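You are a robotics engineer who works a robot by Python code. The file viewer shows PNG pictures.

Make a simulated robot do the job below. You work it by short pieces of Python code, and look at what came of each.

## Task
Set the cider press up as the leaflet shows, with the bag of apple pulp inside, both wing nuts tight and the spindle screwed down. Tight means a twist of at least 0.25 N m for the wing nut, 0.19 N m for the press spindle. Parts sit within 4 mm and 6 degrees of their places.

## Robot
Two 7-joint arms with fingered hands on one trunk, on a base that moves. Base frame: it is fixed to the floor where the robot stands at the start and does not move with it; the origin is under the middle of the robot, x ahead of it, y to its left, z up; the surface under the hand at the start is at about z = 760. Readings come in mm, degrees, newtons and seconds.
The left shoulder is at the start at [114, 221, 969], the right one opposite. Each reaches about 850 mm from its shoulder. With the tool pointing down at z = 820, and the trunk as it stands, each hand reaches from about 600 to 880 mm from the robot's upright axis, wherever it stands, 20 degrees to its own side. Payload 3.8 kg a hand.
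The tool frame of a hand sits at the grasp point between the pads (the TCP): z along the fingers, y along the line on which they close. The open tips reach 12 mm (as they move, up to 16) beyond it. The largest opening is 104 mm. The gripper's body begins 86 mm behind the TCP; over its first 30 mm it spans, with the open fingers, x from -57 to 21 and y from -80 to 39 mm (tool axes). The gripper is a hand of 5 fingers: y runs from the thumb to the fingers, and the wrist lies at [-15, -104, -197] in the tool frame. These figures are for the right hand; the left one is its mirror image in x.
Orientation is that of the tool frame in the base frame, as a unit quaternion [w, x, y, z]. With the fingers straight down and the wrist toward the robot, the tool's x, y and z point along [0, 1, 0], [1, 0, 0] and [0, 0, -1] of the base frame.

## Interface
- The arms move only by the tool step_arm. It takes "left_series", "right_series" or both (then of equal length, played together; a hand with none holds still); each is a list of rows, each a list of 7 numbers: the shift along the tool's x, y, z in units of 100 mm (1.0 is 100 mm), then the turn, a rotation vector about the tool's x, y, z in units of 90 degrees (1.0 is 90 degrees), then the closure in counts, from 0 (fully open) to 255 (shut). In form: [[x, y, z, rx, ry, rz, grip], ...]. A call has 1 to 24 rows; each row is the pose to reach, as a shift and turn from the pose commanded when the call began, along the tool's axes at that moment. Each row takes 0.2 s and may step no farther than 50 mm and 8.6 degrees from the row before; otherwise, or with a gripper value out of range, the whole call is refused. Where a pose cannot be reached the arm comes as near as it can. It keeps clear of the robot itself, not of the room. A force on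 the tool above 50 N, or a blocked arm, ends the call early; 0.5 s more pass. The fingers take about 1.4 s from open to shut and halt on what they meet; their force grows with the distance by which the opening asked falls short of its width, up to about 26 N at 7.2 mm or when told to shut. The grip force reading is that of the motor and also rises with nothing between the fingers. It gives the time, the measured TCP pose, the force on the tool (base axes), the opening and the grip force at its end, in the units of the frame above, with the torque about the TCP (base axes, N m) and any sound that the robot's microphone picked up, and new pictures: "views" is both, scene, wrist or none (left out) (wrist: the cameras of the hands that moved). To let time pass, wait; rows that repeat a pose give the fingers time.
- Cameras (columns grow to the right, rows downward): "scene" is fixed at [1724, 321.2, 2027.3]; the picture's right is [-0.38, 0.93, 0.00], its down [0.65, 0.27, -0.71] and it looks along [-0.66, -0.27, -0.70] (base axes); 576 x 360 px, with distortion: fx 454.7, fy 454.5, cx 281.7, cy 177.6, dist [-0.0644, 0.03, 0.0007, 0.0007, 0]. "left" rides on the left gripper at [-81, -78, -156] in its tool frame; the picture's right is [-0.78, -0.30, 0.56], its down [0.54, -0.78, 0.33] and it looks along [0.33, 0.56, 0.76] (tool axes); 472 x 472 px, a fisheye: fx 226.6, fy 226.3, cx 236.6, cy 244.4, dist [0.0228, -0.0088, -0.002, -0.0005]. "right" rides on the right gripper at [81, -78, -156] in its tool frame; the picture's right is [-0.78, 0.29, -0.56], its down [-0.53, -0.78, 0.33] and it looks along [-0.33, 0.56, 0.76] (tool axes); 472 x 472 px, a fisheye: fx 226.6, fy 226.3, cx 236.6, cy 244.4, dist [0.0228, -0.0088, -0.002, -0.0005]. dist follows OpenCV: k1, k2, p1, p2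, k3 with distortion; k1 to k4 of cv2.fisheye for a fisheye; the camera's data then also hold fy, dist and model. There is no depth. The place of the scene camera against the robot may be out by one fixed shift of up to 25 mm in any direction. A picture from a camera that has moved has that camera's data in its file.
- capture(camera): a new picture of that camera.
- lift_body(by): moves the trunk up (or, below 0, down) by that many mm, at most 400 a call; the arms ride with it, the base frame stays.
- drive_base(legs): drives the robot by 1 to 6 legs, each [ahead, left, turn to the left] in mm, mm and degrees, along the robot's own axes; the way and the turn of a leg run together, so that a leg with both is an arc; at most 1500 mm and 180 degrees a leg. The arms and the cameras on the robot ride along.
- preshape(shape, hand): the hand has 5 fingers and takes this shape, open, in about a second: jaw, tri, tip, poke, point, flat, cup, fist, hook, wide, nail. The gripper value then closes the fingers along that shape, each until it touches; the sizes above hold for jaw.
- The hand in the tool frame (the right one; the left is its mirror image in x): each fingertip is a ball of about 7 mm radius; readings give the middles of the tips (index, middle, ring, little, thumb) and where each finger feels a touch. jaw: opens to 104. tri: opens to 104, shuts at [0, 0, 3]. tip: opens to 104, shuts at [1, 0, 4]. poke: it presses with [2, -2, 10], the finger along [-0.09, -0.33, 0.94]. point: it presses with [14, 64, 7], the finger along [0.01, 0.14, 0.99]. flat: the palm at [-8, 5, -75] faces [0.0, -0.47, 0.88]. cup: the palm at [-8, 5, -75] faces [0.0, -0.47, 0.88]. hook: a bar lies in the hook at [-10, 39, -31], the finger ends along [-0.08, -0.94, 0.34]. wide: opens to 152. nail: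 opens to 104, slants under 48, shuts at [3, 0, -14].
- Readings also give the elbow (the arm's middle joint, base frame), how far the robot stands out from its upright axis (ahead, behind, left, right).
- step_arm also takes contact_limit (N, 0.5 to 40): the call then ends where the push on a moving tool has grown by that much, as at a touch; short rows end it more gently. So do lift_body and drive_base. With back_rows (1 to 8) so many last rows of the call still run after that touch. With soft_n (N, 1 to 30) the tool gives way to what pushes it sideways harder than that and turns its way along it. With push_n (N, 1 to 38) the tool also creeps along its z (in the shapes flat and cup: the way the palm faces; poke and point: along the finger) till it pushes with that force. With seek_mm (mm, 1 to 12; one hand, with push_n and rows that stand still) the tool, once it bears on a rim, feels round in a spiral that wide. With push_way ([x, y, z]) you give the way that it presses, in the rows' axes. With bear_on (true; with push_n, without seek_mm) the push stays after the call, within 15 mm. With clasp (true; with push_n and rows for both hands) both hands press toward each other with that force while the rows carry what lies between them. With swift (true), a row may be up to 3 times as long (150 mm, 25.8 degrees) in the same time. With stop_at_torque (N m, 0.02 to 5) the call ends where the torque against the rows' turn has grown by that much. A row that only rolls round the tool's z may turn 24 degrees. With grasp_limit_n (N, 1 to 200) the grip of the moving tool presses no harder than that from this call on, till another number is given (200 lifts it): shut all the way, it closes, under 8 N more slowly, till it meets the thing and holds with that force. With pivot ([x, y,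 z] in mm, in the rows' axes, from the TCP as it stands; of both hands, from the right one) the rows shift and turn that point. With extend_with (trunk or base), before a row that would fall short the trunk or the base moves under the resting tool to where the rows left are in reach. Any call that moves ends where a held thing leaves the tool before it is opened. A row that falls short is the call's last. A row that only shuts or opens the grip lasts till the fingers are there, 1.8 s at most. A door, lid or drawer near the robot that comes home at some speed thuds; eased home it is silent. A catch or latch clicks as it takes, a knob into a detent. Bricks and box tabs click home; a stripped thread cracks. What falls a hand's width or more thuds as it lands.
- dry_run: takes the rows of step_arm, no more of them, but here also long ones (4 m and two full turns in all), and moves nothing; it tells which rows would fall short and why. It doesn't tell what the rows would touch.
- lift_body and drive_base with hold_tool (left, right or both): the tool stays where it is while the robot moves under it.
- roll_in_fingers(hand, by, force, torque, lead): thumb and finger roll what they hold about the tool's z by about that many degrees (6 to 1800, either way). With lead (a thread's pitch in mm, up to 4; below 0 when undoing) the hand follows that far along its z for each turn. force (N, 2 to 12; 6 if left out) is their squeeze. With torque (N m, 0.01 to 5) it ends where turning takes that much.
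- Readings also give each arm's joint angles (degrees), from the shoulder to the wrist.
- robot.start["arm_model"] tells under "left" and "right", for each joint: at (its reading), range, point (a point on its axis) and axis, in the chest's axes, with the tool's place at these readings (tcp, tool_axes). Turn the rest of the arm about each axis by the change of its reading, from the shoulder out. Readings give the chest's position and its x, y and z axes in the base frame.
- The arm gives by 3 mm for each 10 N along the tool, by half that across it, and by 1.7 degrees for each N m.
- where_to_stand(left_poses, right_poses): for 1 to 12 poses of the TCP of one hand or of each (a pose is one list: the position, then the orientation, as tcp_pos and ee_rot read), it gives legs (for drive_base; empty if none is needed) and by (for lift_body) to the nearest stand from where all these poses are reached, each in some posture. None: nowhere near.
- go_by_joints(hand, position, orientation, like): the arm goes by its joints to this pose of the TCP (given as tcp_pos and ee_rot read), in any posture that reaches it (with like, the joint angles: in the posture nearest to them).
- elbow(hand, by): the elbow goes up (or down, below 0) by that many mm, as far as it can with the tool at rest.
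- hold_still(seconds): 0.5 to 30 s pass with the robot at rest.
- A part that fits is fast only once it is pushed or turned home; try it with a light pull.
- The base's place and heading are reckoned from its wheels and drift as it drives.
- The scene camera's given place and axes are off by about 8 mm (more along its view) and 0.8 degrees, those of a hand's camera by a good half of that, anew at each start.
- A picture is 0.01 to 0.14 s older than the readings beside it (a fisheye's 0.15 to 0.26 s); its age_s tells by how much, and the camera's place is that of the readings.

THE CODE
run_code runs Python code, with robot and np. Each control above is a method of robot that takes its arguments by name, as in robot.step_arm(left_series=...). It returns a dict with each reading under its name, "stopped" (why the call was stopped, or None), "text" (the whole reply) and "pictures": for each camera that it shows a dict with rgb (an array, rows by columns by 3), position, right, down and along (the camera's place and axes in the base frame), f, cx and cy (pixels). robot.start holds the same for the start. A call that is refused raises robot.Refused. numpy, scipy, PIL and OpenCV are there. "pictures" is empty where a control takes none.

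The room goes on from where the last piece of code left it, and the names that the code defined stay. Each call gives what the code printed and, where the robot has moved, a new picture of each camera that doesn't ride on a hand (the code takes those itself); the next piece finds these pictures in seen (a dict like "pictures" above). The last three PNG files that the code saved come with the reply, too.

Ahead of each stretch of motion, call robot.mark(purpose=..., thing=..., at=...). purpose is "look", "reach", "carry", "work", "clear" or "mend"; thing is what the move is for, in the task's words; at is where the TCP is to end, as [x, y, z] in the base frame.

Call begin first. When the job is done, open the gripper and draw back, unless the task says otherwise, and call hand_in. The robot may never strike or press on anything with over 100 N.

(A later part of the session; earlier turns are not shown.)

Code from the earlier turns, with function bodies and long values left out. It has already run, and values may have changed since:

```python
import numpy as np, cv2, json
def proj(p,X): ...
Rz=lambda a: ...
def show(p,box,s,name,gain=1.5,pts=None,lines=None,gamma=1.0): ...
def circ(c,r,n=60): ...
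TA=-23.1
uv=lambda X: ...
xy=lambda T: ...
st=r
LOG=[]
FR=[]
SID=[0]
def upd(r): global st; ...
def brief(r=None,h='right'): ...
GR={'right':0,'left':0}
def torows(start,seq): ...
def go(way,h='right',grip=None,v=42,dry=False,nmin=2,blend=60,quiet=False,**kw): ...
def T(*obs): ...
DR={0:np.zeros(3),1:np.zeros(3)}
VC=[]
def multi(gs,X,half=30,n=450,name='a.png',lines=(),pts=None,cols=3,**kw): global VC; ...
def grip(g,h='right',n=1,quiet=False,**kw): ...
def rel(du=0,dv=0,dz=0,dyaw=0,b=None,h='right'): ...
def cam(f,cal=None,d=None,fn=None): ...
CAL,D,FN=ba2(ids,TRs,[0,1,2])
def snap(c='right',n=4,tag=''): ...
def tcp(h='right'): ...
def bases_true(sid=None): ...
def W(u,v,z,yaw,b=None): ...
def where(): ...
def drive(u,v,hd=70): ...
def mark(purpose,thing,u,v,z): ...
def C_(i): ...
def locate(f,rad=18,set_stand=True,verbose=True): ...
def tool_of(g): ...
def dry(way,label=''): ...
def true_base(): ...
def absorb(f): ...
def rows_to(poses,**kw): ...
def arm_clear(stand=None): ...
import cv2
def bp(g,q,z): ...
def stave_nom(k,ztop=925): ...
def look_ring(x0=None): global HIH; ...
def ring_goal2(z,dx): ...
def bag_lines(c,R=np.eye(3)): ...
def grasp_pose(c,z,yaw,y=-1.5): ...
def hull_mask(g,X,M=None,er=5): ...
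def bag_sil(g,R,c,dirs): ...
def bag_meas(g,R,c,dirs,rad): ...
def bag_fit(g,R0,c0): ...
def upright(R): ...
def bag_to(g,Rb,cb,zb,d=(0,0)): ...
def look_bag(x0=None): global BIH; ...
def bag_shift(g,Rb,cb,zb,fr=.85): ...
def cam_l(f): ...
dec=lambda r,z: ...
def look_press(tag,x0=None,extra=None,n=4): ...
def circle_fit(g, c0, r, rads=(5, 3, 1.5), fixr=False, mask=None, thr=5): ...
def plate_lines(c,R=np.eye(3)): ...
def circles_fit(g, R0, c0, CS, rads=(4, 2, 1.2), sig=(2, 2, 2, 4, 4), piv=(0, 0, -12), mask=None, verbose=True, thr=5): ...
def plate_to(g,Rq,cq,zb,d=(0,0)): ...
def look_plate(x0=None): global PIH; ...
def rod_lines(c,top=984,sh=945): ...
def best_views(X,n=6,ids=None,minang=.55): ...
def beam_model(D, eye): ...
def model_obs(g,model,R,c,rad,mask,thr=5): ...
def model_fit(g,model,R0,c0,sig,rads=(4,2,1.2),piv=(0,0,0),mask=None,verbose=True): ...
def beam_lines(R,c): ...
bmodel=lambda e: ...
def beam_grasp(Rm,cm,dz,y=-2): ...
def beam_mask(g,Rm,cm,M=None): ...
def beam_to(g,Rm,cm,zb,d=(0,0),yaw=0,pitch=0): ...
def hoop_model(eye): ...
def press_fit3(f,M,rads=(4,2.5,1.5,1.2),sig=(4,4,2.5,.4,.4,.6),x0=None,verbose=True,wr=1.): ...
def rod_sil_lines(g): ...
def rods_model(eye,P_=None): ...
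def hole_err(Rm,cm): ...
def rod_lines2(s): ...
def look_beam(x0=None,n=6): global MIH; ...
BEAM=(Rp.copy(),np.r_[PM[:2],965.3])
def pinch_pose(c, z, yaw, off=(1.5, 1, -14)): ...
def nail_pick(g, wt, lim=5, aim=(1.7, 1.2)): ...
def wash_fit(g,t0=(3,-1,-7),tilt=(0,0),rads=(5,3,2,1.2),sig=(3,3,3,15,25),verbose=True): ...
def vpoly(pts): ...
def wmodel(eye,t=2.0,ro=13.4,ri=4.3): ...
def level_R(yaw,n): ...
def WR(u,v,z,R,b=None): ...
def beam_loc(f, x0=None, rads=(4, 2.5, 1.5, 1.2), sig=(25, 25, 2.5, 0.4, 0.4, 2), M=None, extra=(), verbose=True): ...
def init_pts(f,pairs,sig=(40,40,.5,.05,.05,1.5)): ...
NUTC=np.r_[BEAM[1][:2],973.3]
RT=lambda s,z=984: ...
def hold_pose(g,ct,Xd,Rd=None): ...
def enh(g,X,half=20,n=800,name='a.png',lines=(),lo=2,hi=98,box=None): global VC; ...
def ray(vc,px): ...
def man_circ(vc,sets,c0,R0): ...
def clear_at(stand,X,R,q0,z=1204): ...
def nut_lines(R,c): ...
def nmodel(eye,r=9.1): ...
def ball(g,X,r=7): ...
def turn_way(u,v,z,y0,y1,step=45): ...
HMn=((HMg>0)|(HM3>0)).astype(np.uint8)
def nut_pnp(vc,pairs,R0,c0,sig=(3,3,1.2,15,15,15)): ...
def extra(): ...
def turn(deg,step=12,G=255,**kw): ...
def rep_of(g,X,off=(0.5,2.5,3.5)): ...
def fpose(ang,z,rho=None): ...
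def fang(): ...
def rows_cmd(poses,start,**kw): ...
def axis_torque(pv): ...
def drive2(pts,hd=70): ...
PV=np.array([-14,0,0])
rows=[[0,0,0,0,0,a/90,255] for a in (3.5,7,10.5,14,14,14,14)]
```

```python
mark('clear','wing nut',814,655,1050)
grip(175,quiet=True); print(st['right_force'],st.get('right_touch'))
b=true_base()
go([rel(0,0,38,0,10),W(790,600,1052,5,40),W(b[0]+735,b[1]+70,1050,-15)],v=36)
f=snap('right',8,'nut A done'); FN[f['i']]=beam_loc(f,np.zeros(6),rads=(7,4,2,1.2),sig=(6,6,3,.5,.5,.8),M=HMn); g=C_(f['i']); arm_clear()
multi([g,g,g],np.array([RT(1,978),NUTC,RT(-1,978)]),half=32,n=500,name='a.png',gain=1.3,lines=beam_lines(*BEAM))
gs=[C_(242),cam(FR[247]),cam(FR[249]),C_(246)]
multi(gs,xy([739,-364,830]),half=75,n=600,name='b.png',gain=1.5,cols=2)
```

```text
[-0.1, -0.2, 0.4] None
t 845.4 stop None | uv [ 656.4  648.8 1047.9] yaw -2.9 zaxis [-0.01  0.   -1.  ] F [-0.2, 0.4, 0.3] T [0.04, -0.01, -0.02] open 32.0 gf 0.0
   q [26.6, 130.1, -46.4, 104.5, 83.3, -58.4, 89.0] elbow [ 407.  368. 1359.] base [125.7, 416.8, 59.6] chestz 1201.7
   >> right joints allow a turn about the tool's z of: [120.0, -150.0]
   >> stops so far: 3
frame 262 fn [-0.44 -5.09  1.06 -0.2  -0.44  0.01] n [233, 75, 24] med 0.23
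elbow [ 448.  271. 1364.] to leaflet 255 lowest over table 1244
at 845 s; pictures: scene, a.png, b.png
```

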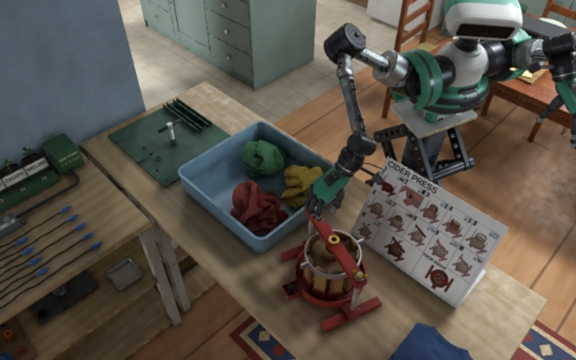

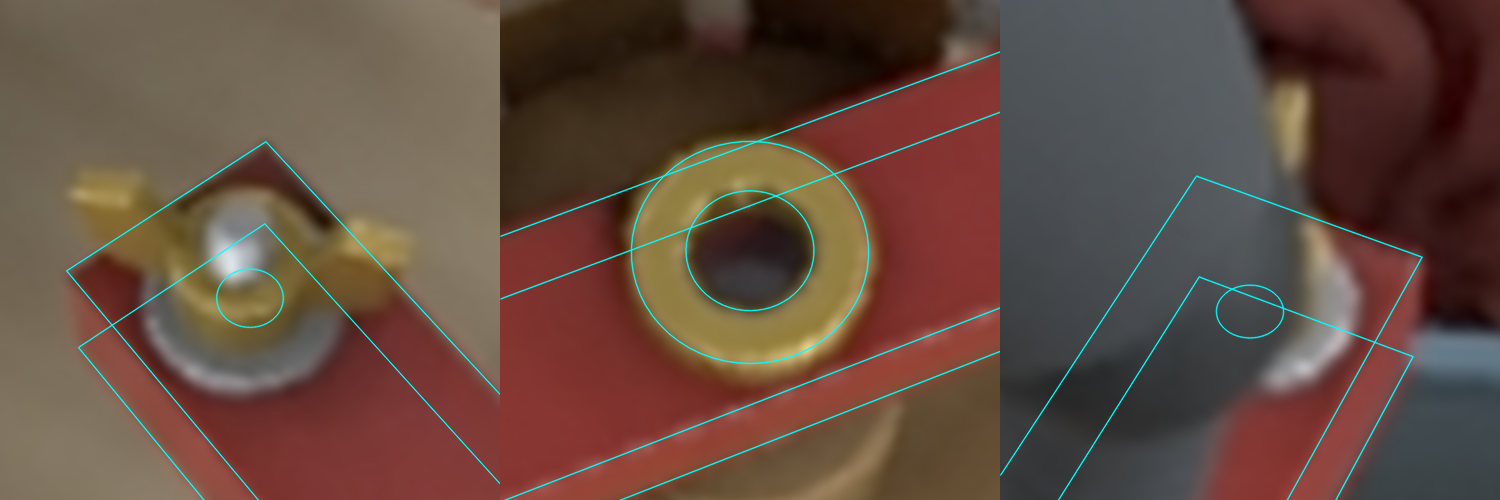

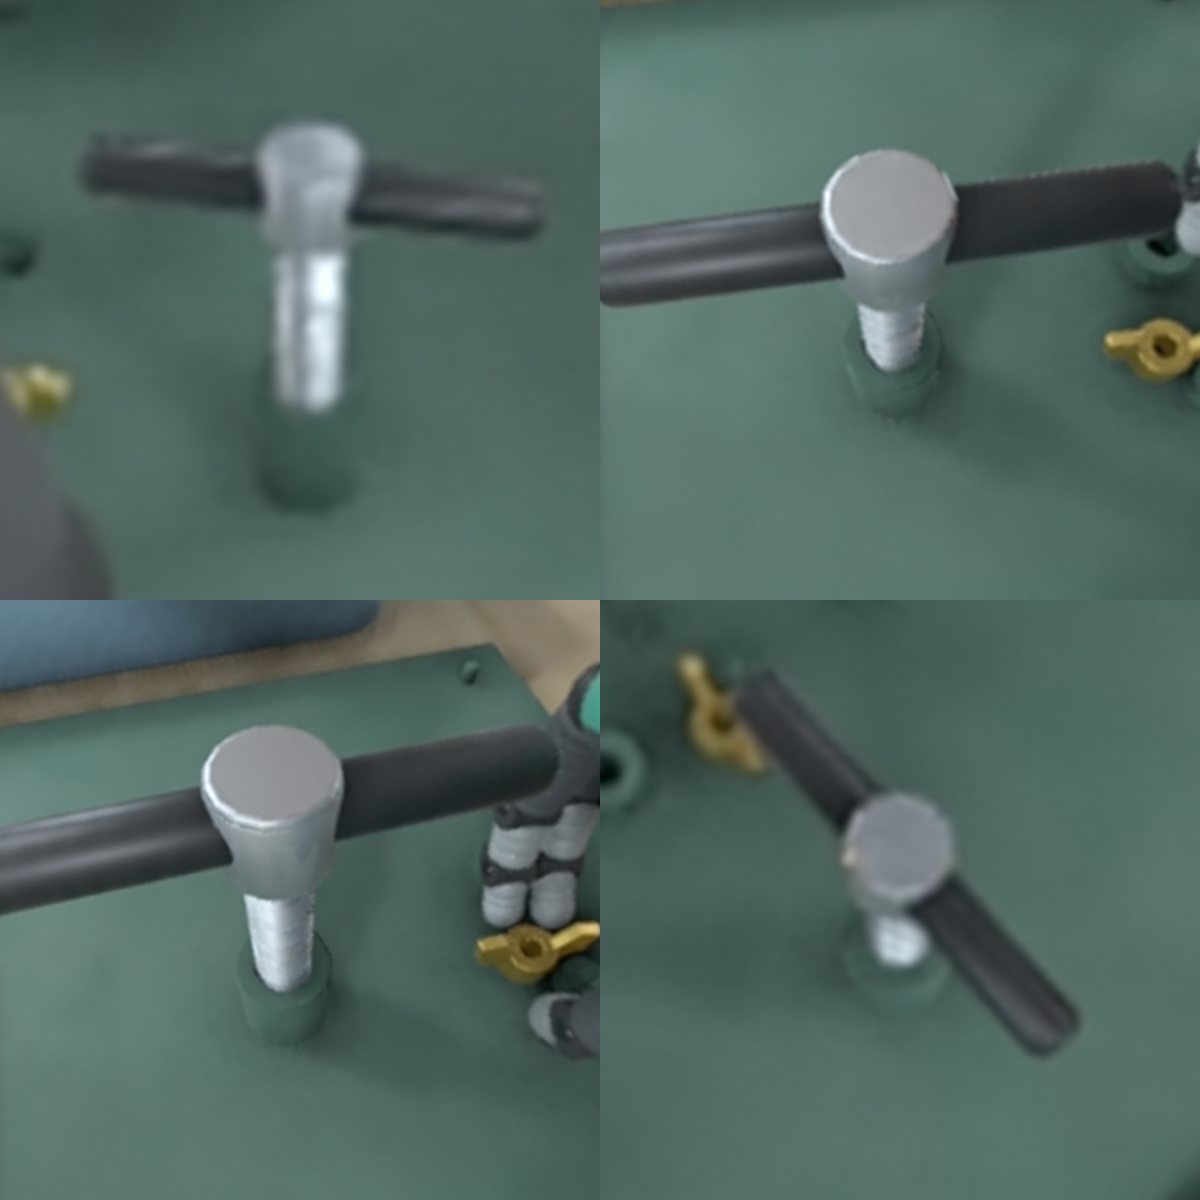

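```python
print('head top',T((VC[0],(311,150)),(VC[3],(900,845))),T((VC[0],(311,150)),(VC[3],(900,845)),(VC[1],(889,207))))
print('handle +u end',T((VC[0],(85,167)),(VC[3],(752,688))),'-u end',T((VC[0],(542,210)),(VC[3],(1060,1040))))
for k,(px,wd) in enumerate((((311,150),104),((889,207),134),((273,775),139),((900,845),108))):
    X=bp(VC[k],px,878); print(k,uv(X),'dia',wd*np.linalg.norm(X-VC[k]['position'])/VC[k]['f'])
def zline(vc,X,px):
    zs=np.arange(740,900,.25); q=proj(vc,np.c_[np.tile(X[:2],(len(zs),1)),zs]); return zs[np.argmin(np.abs(q[:,1]-px[1]))]
for k,pxc,feat in ((0,(311,150),(('head bottom',12,(310,252)),('shaft at holder',7.5,(310,410)),('holder bottom',13,(308,512)))),(2,(273,775),(('head bottom',12,(280,897)),('shaft at holder',7.5,(286,992)),('holder bottom',13,(288,1042)))),(1,(889,207),(('head bottom',12,(892,308)),('shaft at holder',7.5,(893,372)),('holder bottom',13,(893,416))))):
    X=bp(VC[k],pxc,878); e=VC[k]['position']-X; e[2]=0; e/=np.linalg.norm(e)
    print(k,[(n_,zline(VC[k],X+e*r_,p_)) for n_,r_,p_ in feat])
X=bp(VC[2],(273,775),878); print('shaft dia',67*np.linalg.norm(np.r_[X[:2],835]-VC[2]['position'])/VC[2]['f'],'handle dia',80*np.linalg.norm(np.r_[X[:2],867]-VC[2]['position'])/VC[2]['f'])
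multi([cam(FR[249])],np.r_[X[:2],820],half=30,n=700,name='a.png',gain=1.1)
```

```text
head top (array([ 736.6, -362.5,  880.1]), array([0.6, 0.6])) (array([ 737. , -364.2,  877.7]), array([0.9, 1.3, 0.8]))
handle +u end (array([ 792. , -364.1,  866.5]), array([0.7, 0.7])) -u end (array([ 682.4, -362.5,  869.1]), array([1., 1.]))
0 [ 736.4  -364.82  878.  ] dia 24.45525412261097
1 [ 736.89 -365.26  878.  ] dia 24.377419093508415
2 [ 733.29 -368.22  878.  ] dia 23.59427984659798
3 [ 737.71 -363.05  878.  ] dia 23.732067501023742
0 [('head bottom', np.float64(856.5)), ('shaft at holder', np.float64(797.5)), ('holder bottom', np.float64(763.5))]
2 [('head bottom', np.float64(859.25)), ('shaft at holder', np.float64(801.25)), ('holder bottom', np.float64(771.0))]
1 [('head bottom', np.float64(858.75)), ('shaft at holder', np.float64(795.75)), ('holder bottom', np.float64(760.25))]
shaft dia 15.823172326805121 handle dia 14.832158394086354
at 845 s; pictures: a.png
```

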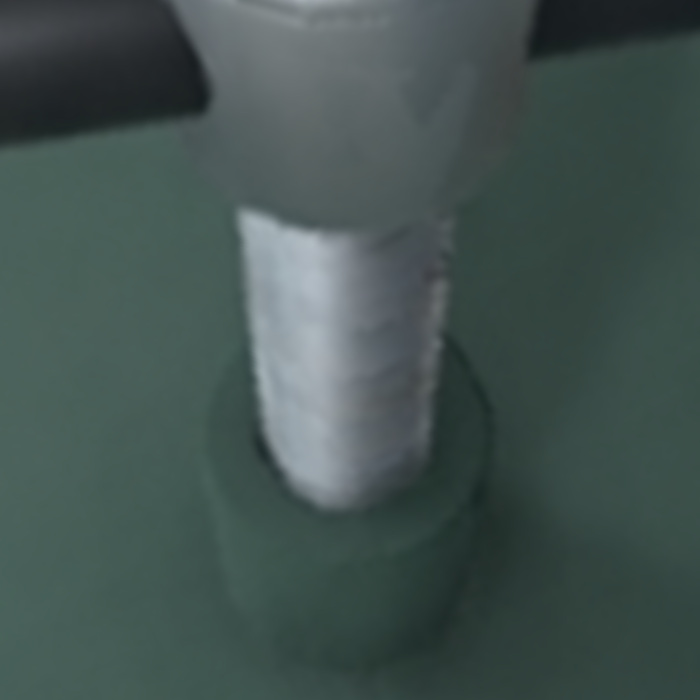

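```python
b=true_base()
for psi in (89,-91):
  for off in ((727,36),(727,100),(750,100)):
    u_,v_=b[0]+off[0],b[1]+off[1]
    poses=[W(u_,v_,1000,-15+(psi+15)*k) for k in (.25,.5,.75,1)]+[W(u_,v_,930,psi),W(u_,v_,870,psi),W(u_,v_,1000,psi)]
    if psi<0: poses+=[W(u_,v_,1100,y) for y in (-50,-10,30)]
    poses+=[W(b[0]+749,b[1]+125,1120,70),W(b[0]+749,b[1]+125,1050,70)]+turn_way(b[0]+749,b[1]+125,1050,70,-80,25)
    r=robot.dry_run(right_series=torows(tcp(),[(p[0],p[1],170) for p in poses])); print(psi,off,len(poses),r['text'].split('\nright fingertips')[0])
```

```text
89 (727, 36) 15 every row is in reach
89 (727, 100) 15 every row is in reach
89 (750, 100) 15 every row is in reach
-91 (727, 36) 18 every row is in reach
-91 (727, 100) 18 every row is in reach
-91 (750, 100) 18 every row is in reach
at 845 s; pictures: scene
```

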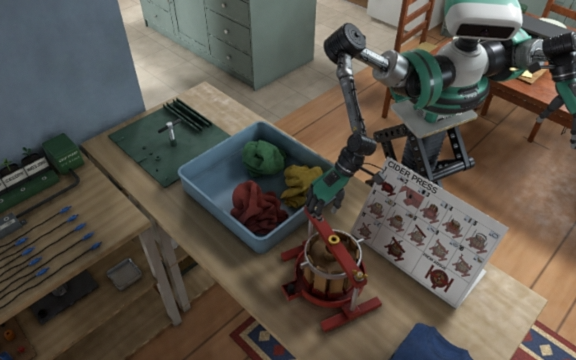

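```python
mark('reach','press spindle',737,-364,868)
upd(robot.preshape(shape='tri',hand='right')); GR['right']=0
absorb(f)
drive(-12,-415)
f=snap('right',6,'mat spindle'); g=locate(f,rad=25); print(where(),true_base())
def sp_lines(R,c):
    # c: middle of the head's top, x along the handle
    L=[circ(np.zeros(3),12,36),circ(np.array([0,0,-20.]),12,36),circ(np.array([0,0,-113.]),7.9,24),np.array([[0,0,0],[0,0,-113.]])]
    t=np.radians(np.arange(0,361,15))
    for s in (1,-1): L.append(np.c_[0*t+s*55,7.3*np.cos(t),-10+7.3*np.sin(t)])
    L.append(np.array([[-55,0,-10],[55,0,-10.]])); return [l@R.T+c for l in L]
multi([g],xy([737,-364,850]),half=80,n=700,name='a.png',lines=sp_lines(Rz(TA-.8),xy([737,-363.5,878])))
```

```text
t 851.4 stop None | uv [ 792.  -197.  1043.2] yaw -4.5 zaxis [-0.  0. -1.] F [-0.5, 0.4, -0.5] T [0.0, 0.02, 0.01] open 102.9 gf 0.0
   q [26.3, 130.0, -46.1, 104.4, 83.3, -58.8, 89.4] elbow [ 536. -473. 1360.] base [-78.7, -401.6, 58.4] chestz 1196.5
   >> stops so far: 3
base [  85.17 -400.28   81.5 ] sid 41
frame 263 inl 171 near 2 med 0.39 drift [-133.5  -131.51  -12.68] fn [ 0.   -0.    0.63  0.04 -0.19 -0.  ]
[ 719.77 -370.71 1042.42  -17.03] [ -13.41 -413.48   68.82]
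at 851 s; pictures: scene, a.png
```

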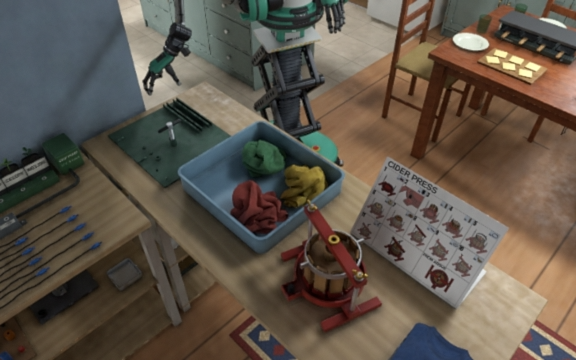

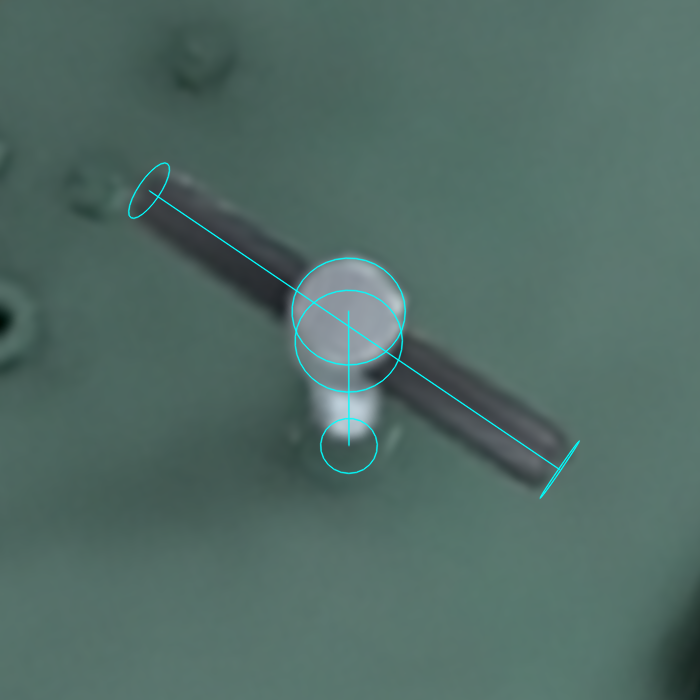

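```python
way=[W(735,-365,975,70,30),W(737,-364,912,89)]; dry(way)
go(way,v=36,grip=150)
f=snap('right',8,'hover spindle'); g=cam(f); tp,tR=tool_of(g); tips=np.array(st['right_fingertips'])[[0,1,4]]; print(where(),tips)
def smodel(eye,shaft=(-24,-78),tip=None):
    a=np.radians(np.arange(0,360,5)); d=np.c_[np.cos(a),np.sin(a),0*a]; tn=np.cross([0,0,1],d); L=[d*11.8]; Tn=[tn]; w=[np.ones(len(a))]
    for s in (1,-1):
        xs=s*np.arange(16,52,1.5); v=np.array([0,eye[1],eye[2]+10]); D=np.linalg.norm(v); v/=D; n=np.array([0,-v[2],v[1]])
        for e in (1,-1):
            p=np.array([0,0,-10])+e*n*7.3*np.sqrt(1-(7.3/D)**2)+v*7.3**2/D; L.append(p+np.c_[xs,0*xs,0*xs]); Tn.append(np.tile([1.,0,0],(len(xs),1))); w.append(np.full(len(xs),.8))
    v=np.array([eye[0],eye[1],0]); D=np.linalg.norm(v); v/=D; n=np.array([-v[1],v[0],0]); zs=np.arange(shaft[1],shaft[0],1.5)
    for e in (1,-1):
        p=e*n*7.9*np.sqrt(1-(7.9/D)**2)+v*7.9**2/D; L.append(p+np.c_[0*zs,0*zs,zs]); Tn.append(np.tile([0,0,1.],(len(zs),1))); w.append(np.full(len(zs),1.))
    return np.vstack(L),np.vstack(Tn),np.concatenate(w)
multi([g],xy([737,-364,860]),half=70,n=900,name='a.png',lines=sp_lines(Rz(TA-.8),xy([737,-363.5,878])),gain=1.3)
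```

```text
11 every row is in reach
t 856.2 stop None | uv [ 806.7 -189.3  918.1] yaw 101.4 zaxis [-0.  0. -1.] F [-0.4, 0.9, -0.2] T [0.02, -0.01, 0.02] open 41.1 gf 0.1
   q [78.6, 103.9, -93.9, 66.2, 139.8, -58.5, -75.4] elbow [ 591. -478. 1206.] base [-78.7, -401.4, 58.4] chestz 1198.2
   >> right joints allow a turn about the tool's z of: [40.0, -40.0]
   >> stops so far: 3
[ 737.19 -365.9   917.97   88.69] [[  8.5  27.7   4. ]
 [ -9.5  27.7   3.6]
 [ -0.6 -29.1   3. ]]
at 856 s; pictures: scene, a.png
```

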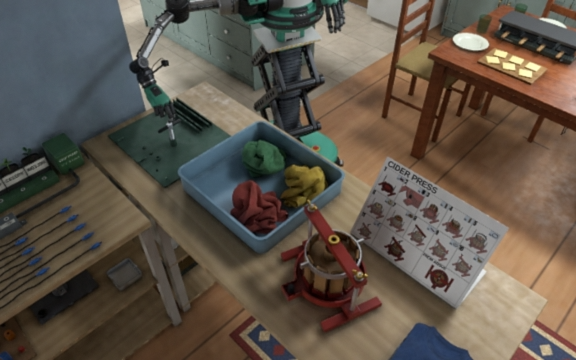

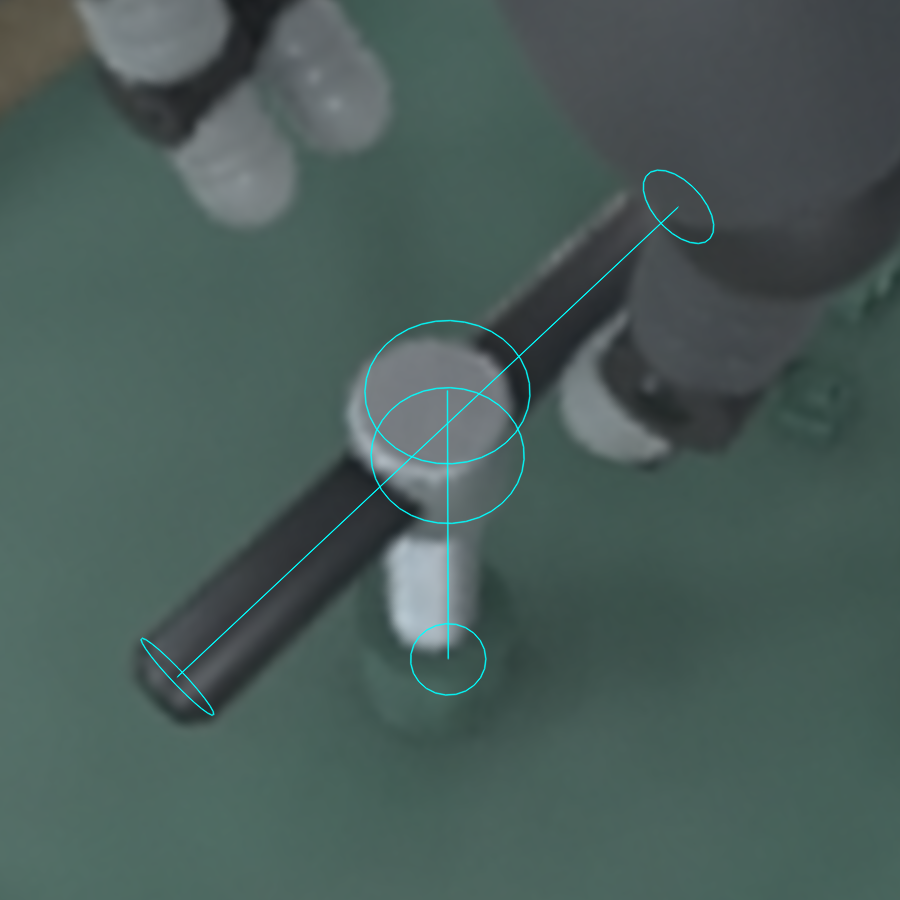

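```python
HMt=np.zeros((472,472),np.uint8)
def vmask(M,vc,g,pts,z): cv2.fillPoly(M,[proj(g,np.array([bp(vc,p,z) for p in pts])).round().astype(np.int32)],1)
vmask(HMt,VC[0],g,[(480,0),(900,0),(900,330),(740,470),(620,480),(550,400),(620,290),(630,200)],878)
c0=bp(VC[0],(430,408),878)
Rs,cs,s_=model_fit(g,smodel,Rz(TA-.8),c0,(3,3,1.5,1,1,3),rads=(3,2,1.2),mask=HMt); ct=tR.T@(cs-tp); print(uv(cs),ct,tR.T@Rs[:,0],tR.T@Rs[:,2])
multi([g],xy([737,-364,860]),half=60,n=700,name='a.png',lines=sp_lines(Rs,cs),gain=1.3)
dv=ct-[0.3,3.5,-3.0]; print(dv); G=GR['right']
upd(robot.step_arm(right_series=[[dv[0]*a/100,dv[1]*a/100,dv[2]*z/100,0,0,0,G] for a,z in ((.7,.15),(1,.45),(1,.8),(1,1))])); print(st['stopped'],st['right_force'],st['right_tcp_pos'],st.get('right_touch'))
f=snap('right',8,'at spindle'); g=cam(f); tp,tR=tool_of(g)
Rs,cs,s_=model_fit(g,smodel,Rs,cs,(4,4,1.5,1,1,3),rads=(5,3,2,1.2),mask=HMt); ct=tR.T@(cs-tp); print(uv(cs),ct,tR.T@Rs[:,0],tR.T@Rs[:,2])
multi([g],cs-[0,0,15],half=60,n=800,name='b.png',lines=sp_lines(Rs,cs)+[ball(g,tp+tR@(t+[0,2.5,3.5])) for t in tips],gain=1.3)
```

```text
fit [ 0.02  0.04 -0.31 -0.5   0.62 -0.14] n 200 med 0.18 score 136.7
[ 733.15 -363.67  877.69] [ 4.11  2.12 40.28] [-1.    0.01  0.01] [-0.01  0.01 -1.  ]
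[ 3.81 -1.38 43.28]
None [0.6, -0.5, 0.2] [665.6, -491.5, 875.7] None
fit [ 0.32 -0.15 -1.85  0.33  0.17  0.6 ] n 193 med 0.18 score 132.0
[ 733.45 -363.84  875.84] [ 0.8   1.69 -1.56] [-1.    0.01  0.01] [-0.01  0.01 -1.  ]
at 857 s; pictures: scene, a.png, b.png
```

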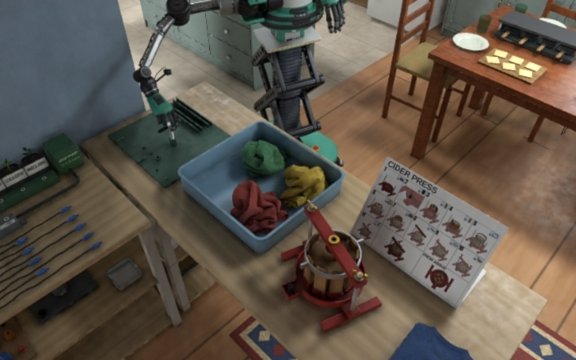

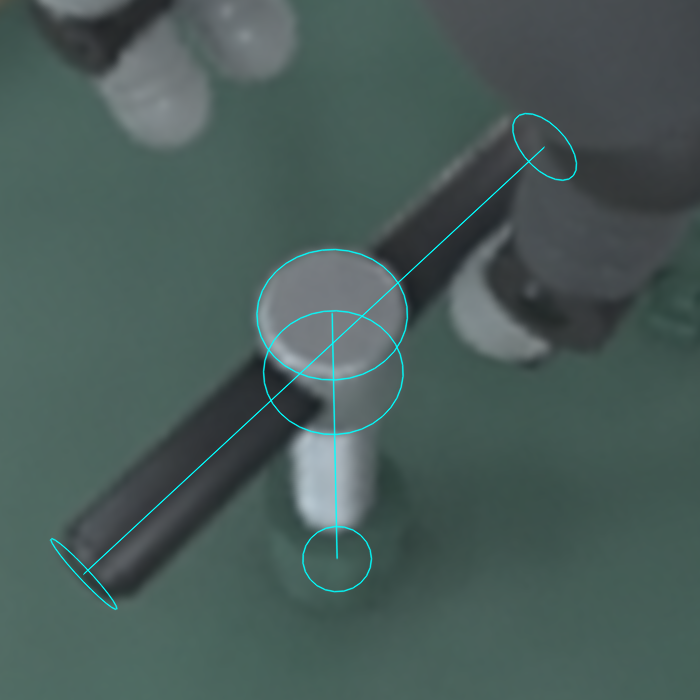

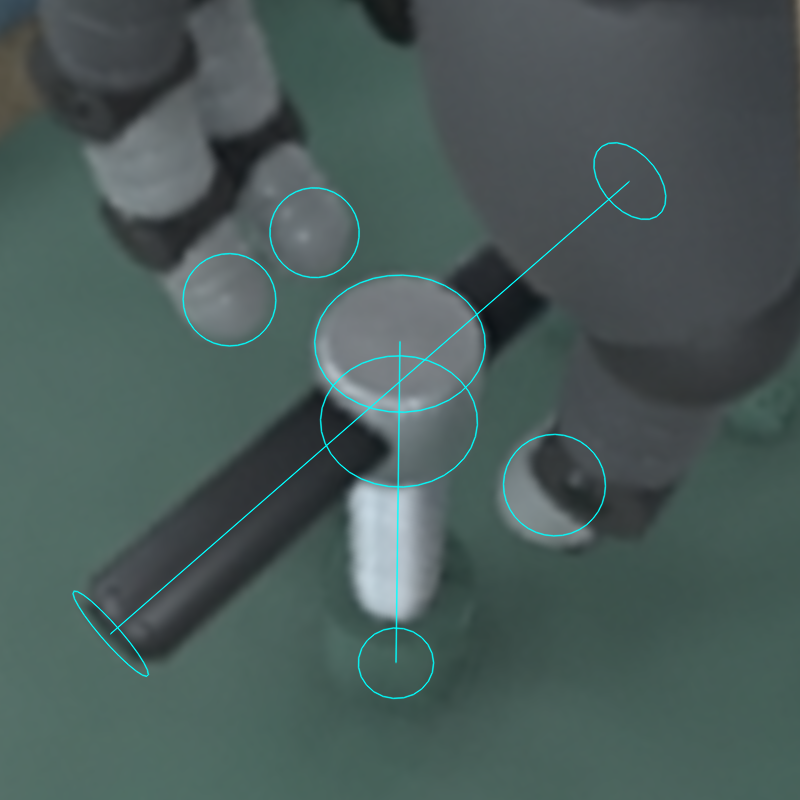

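```python
upd(robot.step_arm(right_series=[[0.003,-.012,.01,0,0,0,255]]*3,grasp_limit_n=18)); GR['right']=255; brief(); print(st['right_fingertips'])
mark('carry','press spindle',769,525,1040)
p,R_=tcp(); rows_to([(p+[0,0,z],R_) for z in (6,18,34,50,60)],contact_limit=12); print(st['right_opening'],st.get('right_touch'),st['right_force'])
f=snap('right',8,'spindle lifted'); g=cam(f); tp,tR=tool_of(g)
multi([g],tp+tR@[0,3,40],half=75,n=900,name='a.png',lines=sp_lines(Rs,tp+tR@[.5,3,-2.6]),gain=1.3)
```

```text
t 858.5 stop None | uv [ 804.7 -190.9  875.7] yaw 101.5 zaxis [-0.  0. -1.] F [1.0, -0.4, 1.1] T [0.02, 0.02, -0.01] open 16.3 gf 0.0
   q [78.3, 101.5, -101.5, 64.7, 146.9, -53.6, -81.6] elbow [ 593. -469. 1197.] base [-78.7, -401.4, 58.4] chestz 1198.2
   >> right_touch: [-, [-6.8, 11.3, 5.2], -, -, [-1.4, -11.7, 4.4]]
   >> right joints allow a turn about the tool's z of: [40.0, -40.0]
   >> stops so far: 3
[[8.1, 17.8, 4.1], [-9.4, 15.7, 4.4], [-25.5, -6.3, -55.9], [-36.0, -7.9, -62.0], [-0.2, -17.5, 4.7]]
    None F [0.1, -0.1, -3.0] z 934.1 []
16.4 [[6.0, 10.2, 3.8], [-6.5, 11.0, 4.6], None, None, [-0.1, -11.9, 2.4]] [0.1, -0.1, -3.0]
at 861 s; pictures: scene, a.png
```

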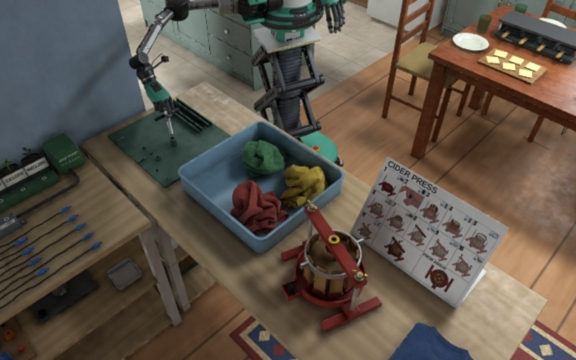

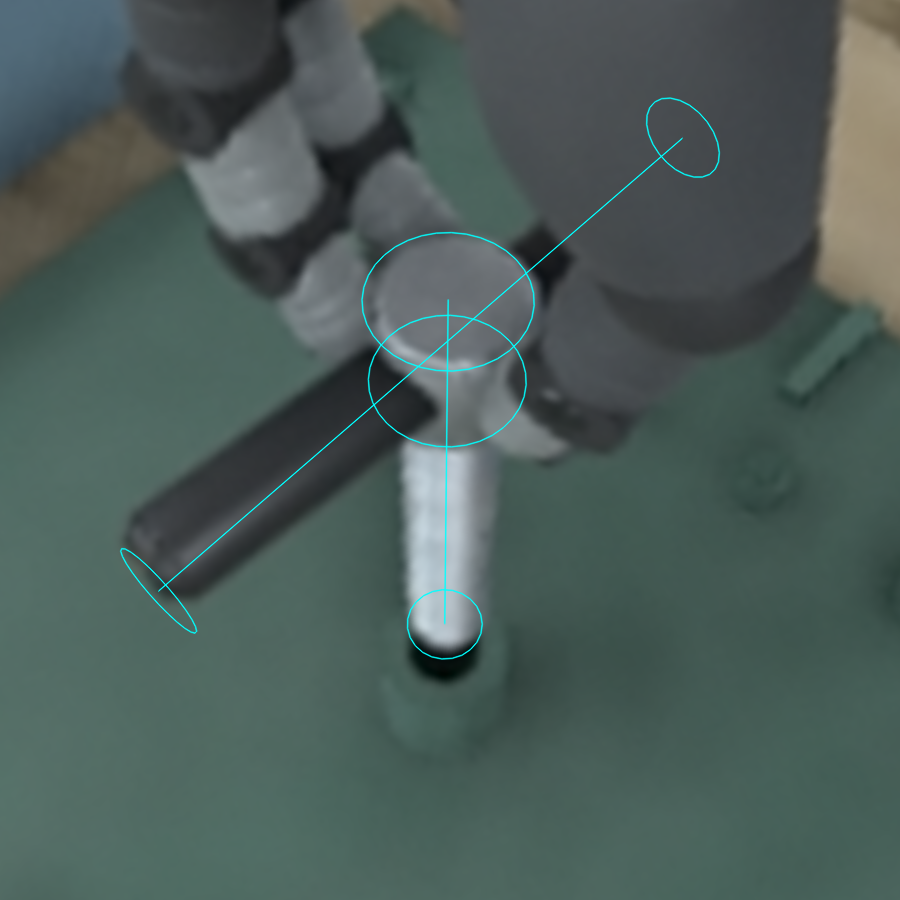

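```python
HMs=np.zeros((472,472),np.uint8)
vmask(HMs,VC[0],g,[(460,0),(900,0),(830,280),(640,470),(520,470),(485,400),(545,300),(555,230)],930)
vmask(HMs,VC[0],g,[(110,0),(360,0),(470,222),(410,245),(368,300),(372,340),(330,365),(200,260)],930)
smodel2=lambda e:smodel(e,shaft=(-36,-104))
Rs,cs,s_=model_fit(g,smodel2,Rs@Rz(-5),tp+tR@[0,3,-2.6],(3,3,1.2,3,3,5),rads=(4,2,1.2),mask=HMs); RsT,csT=tR.T@Rs,tR.T@(cs-tp); print(csT,RsT[:,0],RsT[:,2],'tip',csT-112*RsT[:,2])
multi([g],tp+tR@[0,3,40],half=65,n=800,name='a.png',lines=sp_lines(Rs,cs),gain=1.2)
b=true_base()
for off in ((749,125),(749,60),(749,180)):
    u_,v_=b[0]+off[0],b[1]+off[1]
    poses=[rel(0,0,80),W(u_,v_,1125,75),W(u_,v_,1080,75),W(u_,v_,1050,75)]+turn_way(u_,v_,1050,75,-105,10)
    r=robot.dry_run(right_series=torows(tcp(),[(p[0],p[1],255) for p in poses])); print(off,len(poses),r['text'].split('\nright fingertips')[0])
```

```text
fit [ 0.41 -0.52 -0.96 -0.16  0.37  0.37] n 183 med 0.14 score 136.0
[-0.36  2.45 -1.64] [-1.   -0.07  0.02] [-0.02  0.01 -1.  ] tip [  1.77   1.67 110.34]
(749, 125) 22 right hand would fall short: row 21, 22 (row 21: the arm is stretched; short by 1.0 mm and 132.0 degrees; another posture of the arm reaches the last pose; with extend_with the robot looks for a place from which the rows are in reach)
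(749, 60) 22 right hand would fall short: row 21, 22 (row 21: joint 6 at its end (1 is at the shoulder); short by 0.0 mm and 128.0 degrees; another posture of the arm reaches the last pose; with extend_with the robot looks for a place from which the rows are in reach)
(749, 180) 22 right hand would fall short: row 21, 22 (row 21: the arm is stretched; short by 2.0 mm and 140.0 degrees; no clear posture reaches the last pose from here; it does with the base 100.0 mm ahead and 0.0 to the left; it does with the tool turned by [27.0, -13.0, 0.0] degrees about the base axes; with extend_with the robot looks for a place from which the rows are in reach)
at 861 s; pictures: scene, a.png
```

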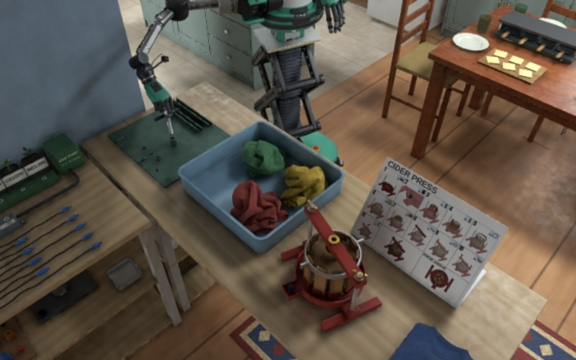

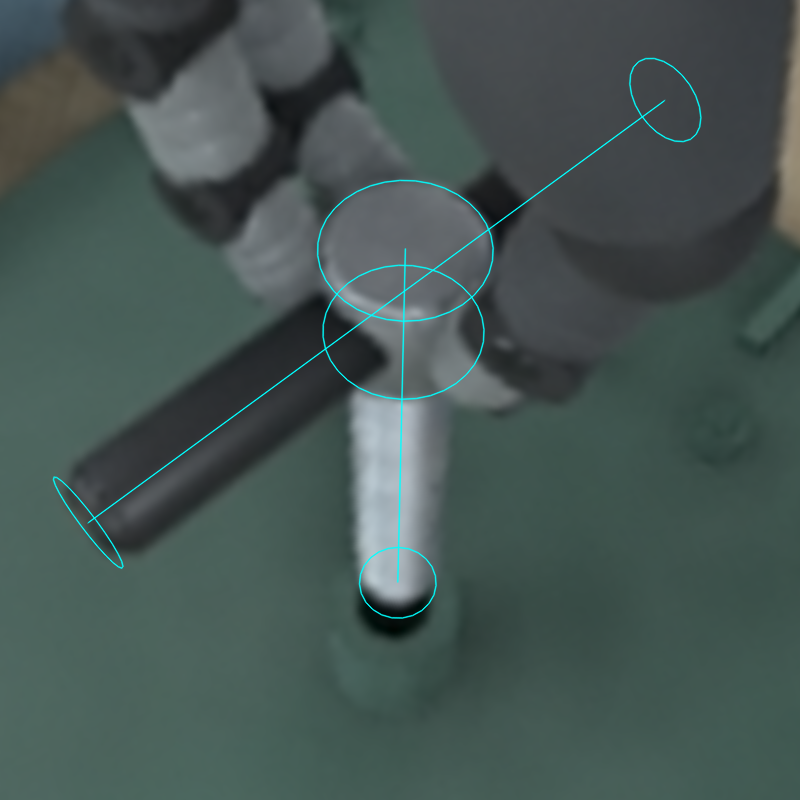

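```python
u_,v_=b[0]+749,b[1]+110
go([rel(0,0,70),W(u_,v_,1130,75)],v=38); print(st.get('right_touch')); dd=arm_clear((20,415))
if dd[0]>130:
    drive(30,410)
    f=snap('right',6,'spindle over press'); g=cam(f)
    show(g,(0,0,472,472),2,'b.png',gain=1.3,lines=beam_lines(*BEAM));
```

```text
t 863.2 stop None | uv [ 793.3 -130.7 1129.9] yaw 87.8 zaxis [ 0. -0. -1.] F [0.5, 0.0, -2.8] T [0.03, 0.01, -0.01] open 16.5 gf 17.9
   q [73.8, 101.2, -50.3, 71.3, 108.5, -78.0, -33.7] elbow [ 593. -466. 1224.] base [-78.7, -401.4, 58.4] chestz 1198.2
   >> right_touch: [[6.1, 9.8, 3.8], [-6.7, 10.9, 2.7], -, -, [0.5, -11.1, 3.2]]
   >> right joints allow a turn about the tool's z of: [110.0, -40.0]
   >> stops so far: 3
[[6.1, 9.8, 3.8], [-6.7, 10.9, 2.7], None, None, [0.5, -11.1, 3.2]]
elbow [ 499.  243. 1224.] to leaflet 233 lowest over table 1211
t 870.1 stop None | uv [ 636.6  719.7 1136.6] yaw 90.3 zaxis [-0. -0. -1.] F [0.7, -1.0, -2.8] T [0.0, 0.01, 0.02] open 17.4 gf 18.3
   q [73.9, 101.1, -50.3, 71.2, 108.5, -78.1, -33.8] elbow [ 450.  381. 1225.] base [111.6, 407.0, 61.1] chestz 1201.8
   >> right_touch: [[6.5, 9.7, 4.0], [-7.6, 10.6, 3.9], -, -, [-1.4, -10.7, 1.7]]
   >> stops so far: 3
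base [-57.03 418.15  84.2 ] sid 42
at 870 s; pictures: scene, b.png
```

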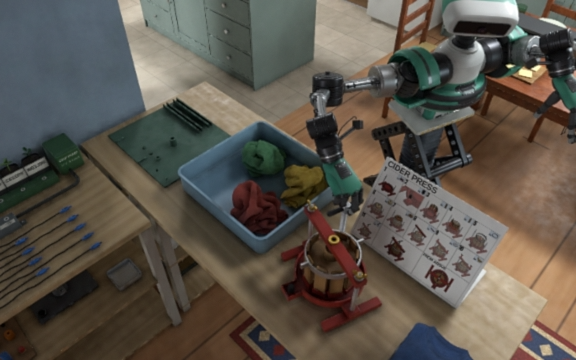

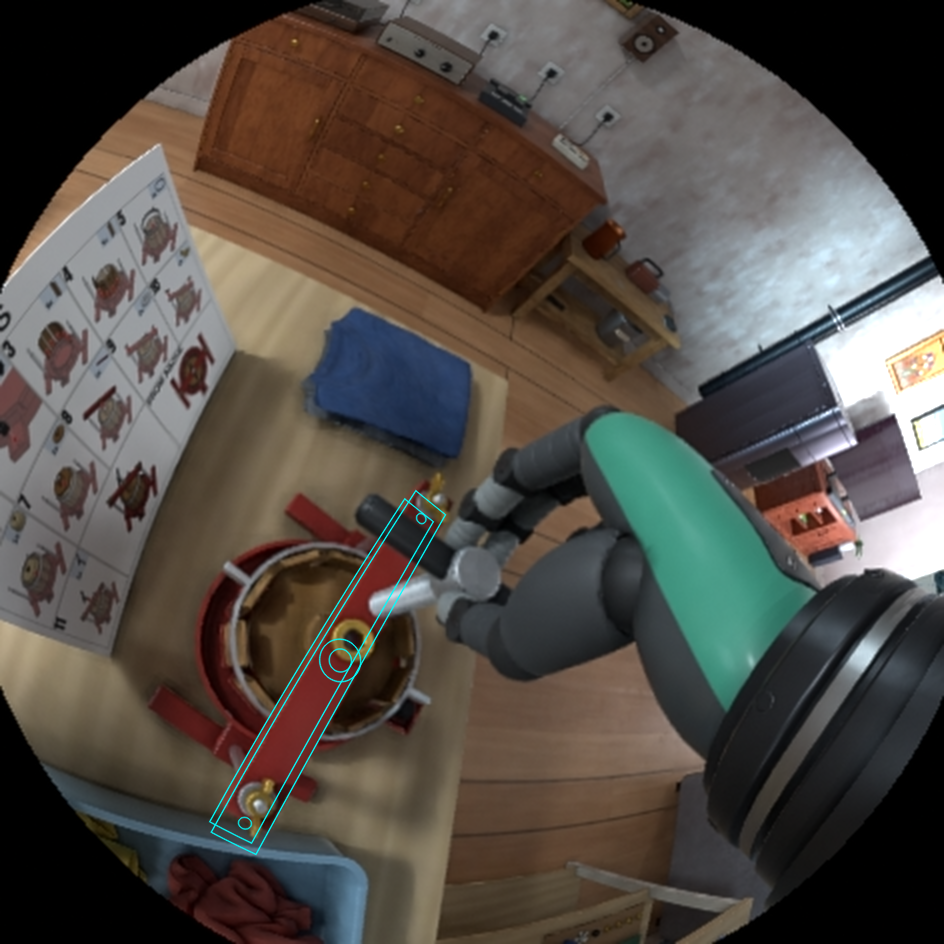

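```python
HMp=HMn.copy(); tp,tR=tool_of(g)
for X0,X1,wd in ((csT,csT-113*RsT[:,2],13),(csT-10*RsT[:,2]-56*RsT[:,0],csT-10*RsT[:,2]+56*RsT[:,0],13)):
    Q=proj(g,np.linspace(X0,X1,12)@tR.T+tp).round().astype(np.int32); cv2.polylines(HMp,[Q],False,1,wd*2)
x0=init_pts(f,[(NUTC,(353/2,641/2)),(RT(-1,966.5),(255/2,798/2)),(RT(1,966.5),(432/2,503/2))]); print(x0)
FN[f['i']]=beam_loc(f,x0,M=HMp); absorb(f); g=C_(f['i']); print(DR[SID[0]],FN[f['i']],true_base(),where())
tp,tR=tool_of(g)
Rs,cs,s_=model_fit(g,smodel2,tR@RsT,tp+tR@csT,(2,2,1,2,2,3),rads=(3,2,1.2),mask=HMs); RsT,csT=tR.T@Rs,tR.T@(cs-tp); print(csT,RsT[:,0],RsT[:,2],'tip',csT-112*RsT[:,2],uv(cs-112*Rs[:,2]),uv(Rs[:,2]))
cN,rN,n_=circle_fit(g,NUTC,15.2,rads=(2,1.2),mask=HMp*0); print(uv(cN),rN,uv(NUTC))
multi([g],NUTC+[0,0,50],half=65,n=900,name='a.png',lines=sp_lines(Rs,cs)+beam_lines(*BEAM),gain=1.2)
```

```text
[ -9.59 -17.14   0.1   -0.    -0.     0.76]
frame 267 fn [-13.93 -10.61   2.62  -0.9   -0.53   0.19] n [237, 67, 17] med 0.19
[  43.75 -208.09  -12.5 ] [ 0.    0.    2.62 -0.9  -0.53 -0.  ] [ 16.04 401.15  71.7 ] [ 757.68  546.59 1133.24   77.79]
fit [ 0.29 -0.14  0.28 -0.58 -0.25  0.15] n 185 med 0.17 score 137.9
[-0.64  2.29 -1.91] [-1.   -0.06  0.01] [-0.02  0.02 -1.  ] tip [  1.08   0.35 110.06] [ 759.93  543.29 1026.2 ] [0.01 0.03 1.  ]
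[768.53 525.07 973.3 ] 15.673621139521309 [768.92 525.27 973.3 ]
at 870 s; pictures: a.png
```

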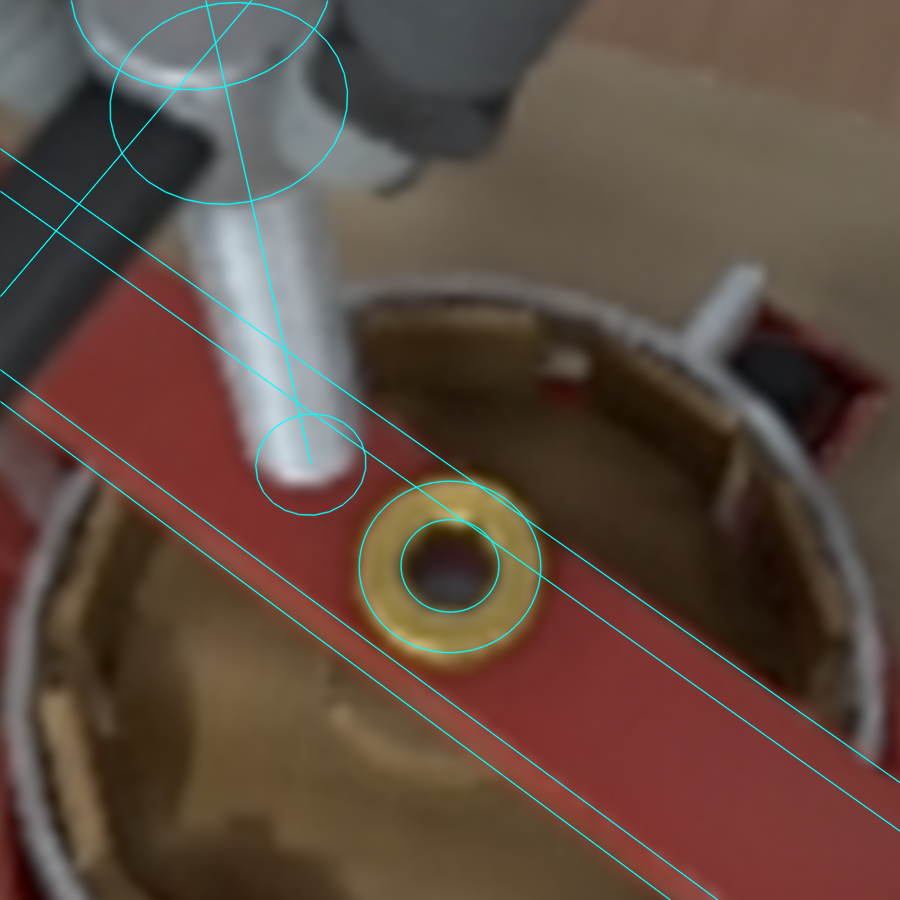

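```python
nS=RsT[:,2]*.6+np.array([0,0,-1.])*.4; nS/=np.linalg.norm(nS); TIP=csT-111*nS; Rd=level_R(77,nS); NC=np.r_[cN[:2],973.3]
go([hold_pose(g,TIP,NC+[0,0,24],Rd)+(12,),hold_pose(g,TIP,NC+[0,0,5],Rd)],v=20)
f=snap('right',8,'spindle above nut'); FN[f['i']]=beam_loc(f,FN[f['i']-1],rads=(4,2,1.2),sig=(4,4,3,.4,.4,.6),M=HMp); g=C_(f['i']); tp,tR=tool_of(g)
Rs,cs,s_=model_fit(g,smodel2,tR@RsT,tp+tR@csT,(2,2,1,2,2,3),rads=(3,2,1.2),mask=HMs); print('head',uv(cs),'tip',uv(cs-105*Rs[:,2]),uv(Rs[:,2]),'nominal tip',uv(tp+tR@TIP))
multi([g],NUTC+[0,0,15],half=35,n=800,name='a.png',lines=sp_lines(Rs,cs)+beam_lines(*BEAM),gain=1.2)
fl=snap('left',12,'left view spindle'); gl=dict(fl); Rd_,td_=bases_true(); gl['position']=Rd_@fl['position']+td_
for k_ in ('right','down','along'): gl[k_]=Rd_@np.array(fl[k_])
print(uv(gl['position']))
multi([gl],NUTC+[0,0,45],half=110,n=800,name='b.png',gain=1.3)
```

```text
t 871.4 stop None | uv [ 647.7  699.5 1089.7] yaw 89.7 zaxis [-0.01  0.01 -1.  ] F [0.2, 0.8, -2.7] T [0.02, 0.0, 0.01] open 17.4 gf 17.9
   q [74.0, 106.8, -61.9, 73.6, 117.2, -68.9, -39.4] elbow [ 445.  351. 1230.] base [111.6, 407.0, 61.1] chestz 1202.6
   >> right_touch: [[5.9, 10.1, 3.8], [-7.4, 11.9, 4.6], -, -, [-1.0, -11.4, 2.7]]
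   >> right joints allow a turn about the tool's z of: [120.0, -50.0]
   >> stops so far: 3
frame 268 fn [-2.09 -2.38  0.88 -0.56 -0.9   0.16] n [196, 54, 12] med 0.32
fit [-0.16 -0.28  0.34 -0.06  0.04  0.07] n 188 med 0.18 score 143.6
head [ 767.41  522.89 1094.49] tip [766.98 522.41 989.49] [0. 0. 1.] nominal tip [768.13 523.29 983.14]
[ 301.9  731.7 1427.1]
at 871 s; pictures: scene, a.png, b.png
```

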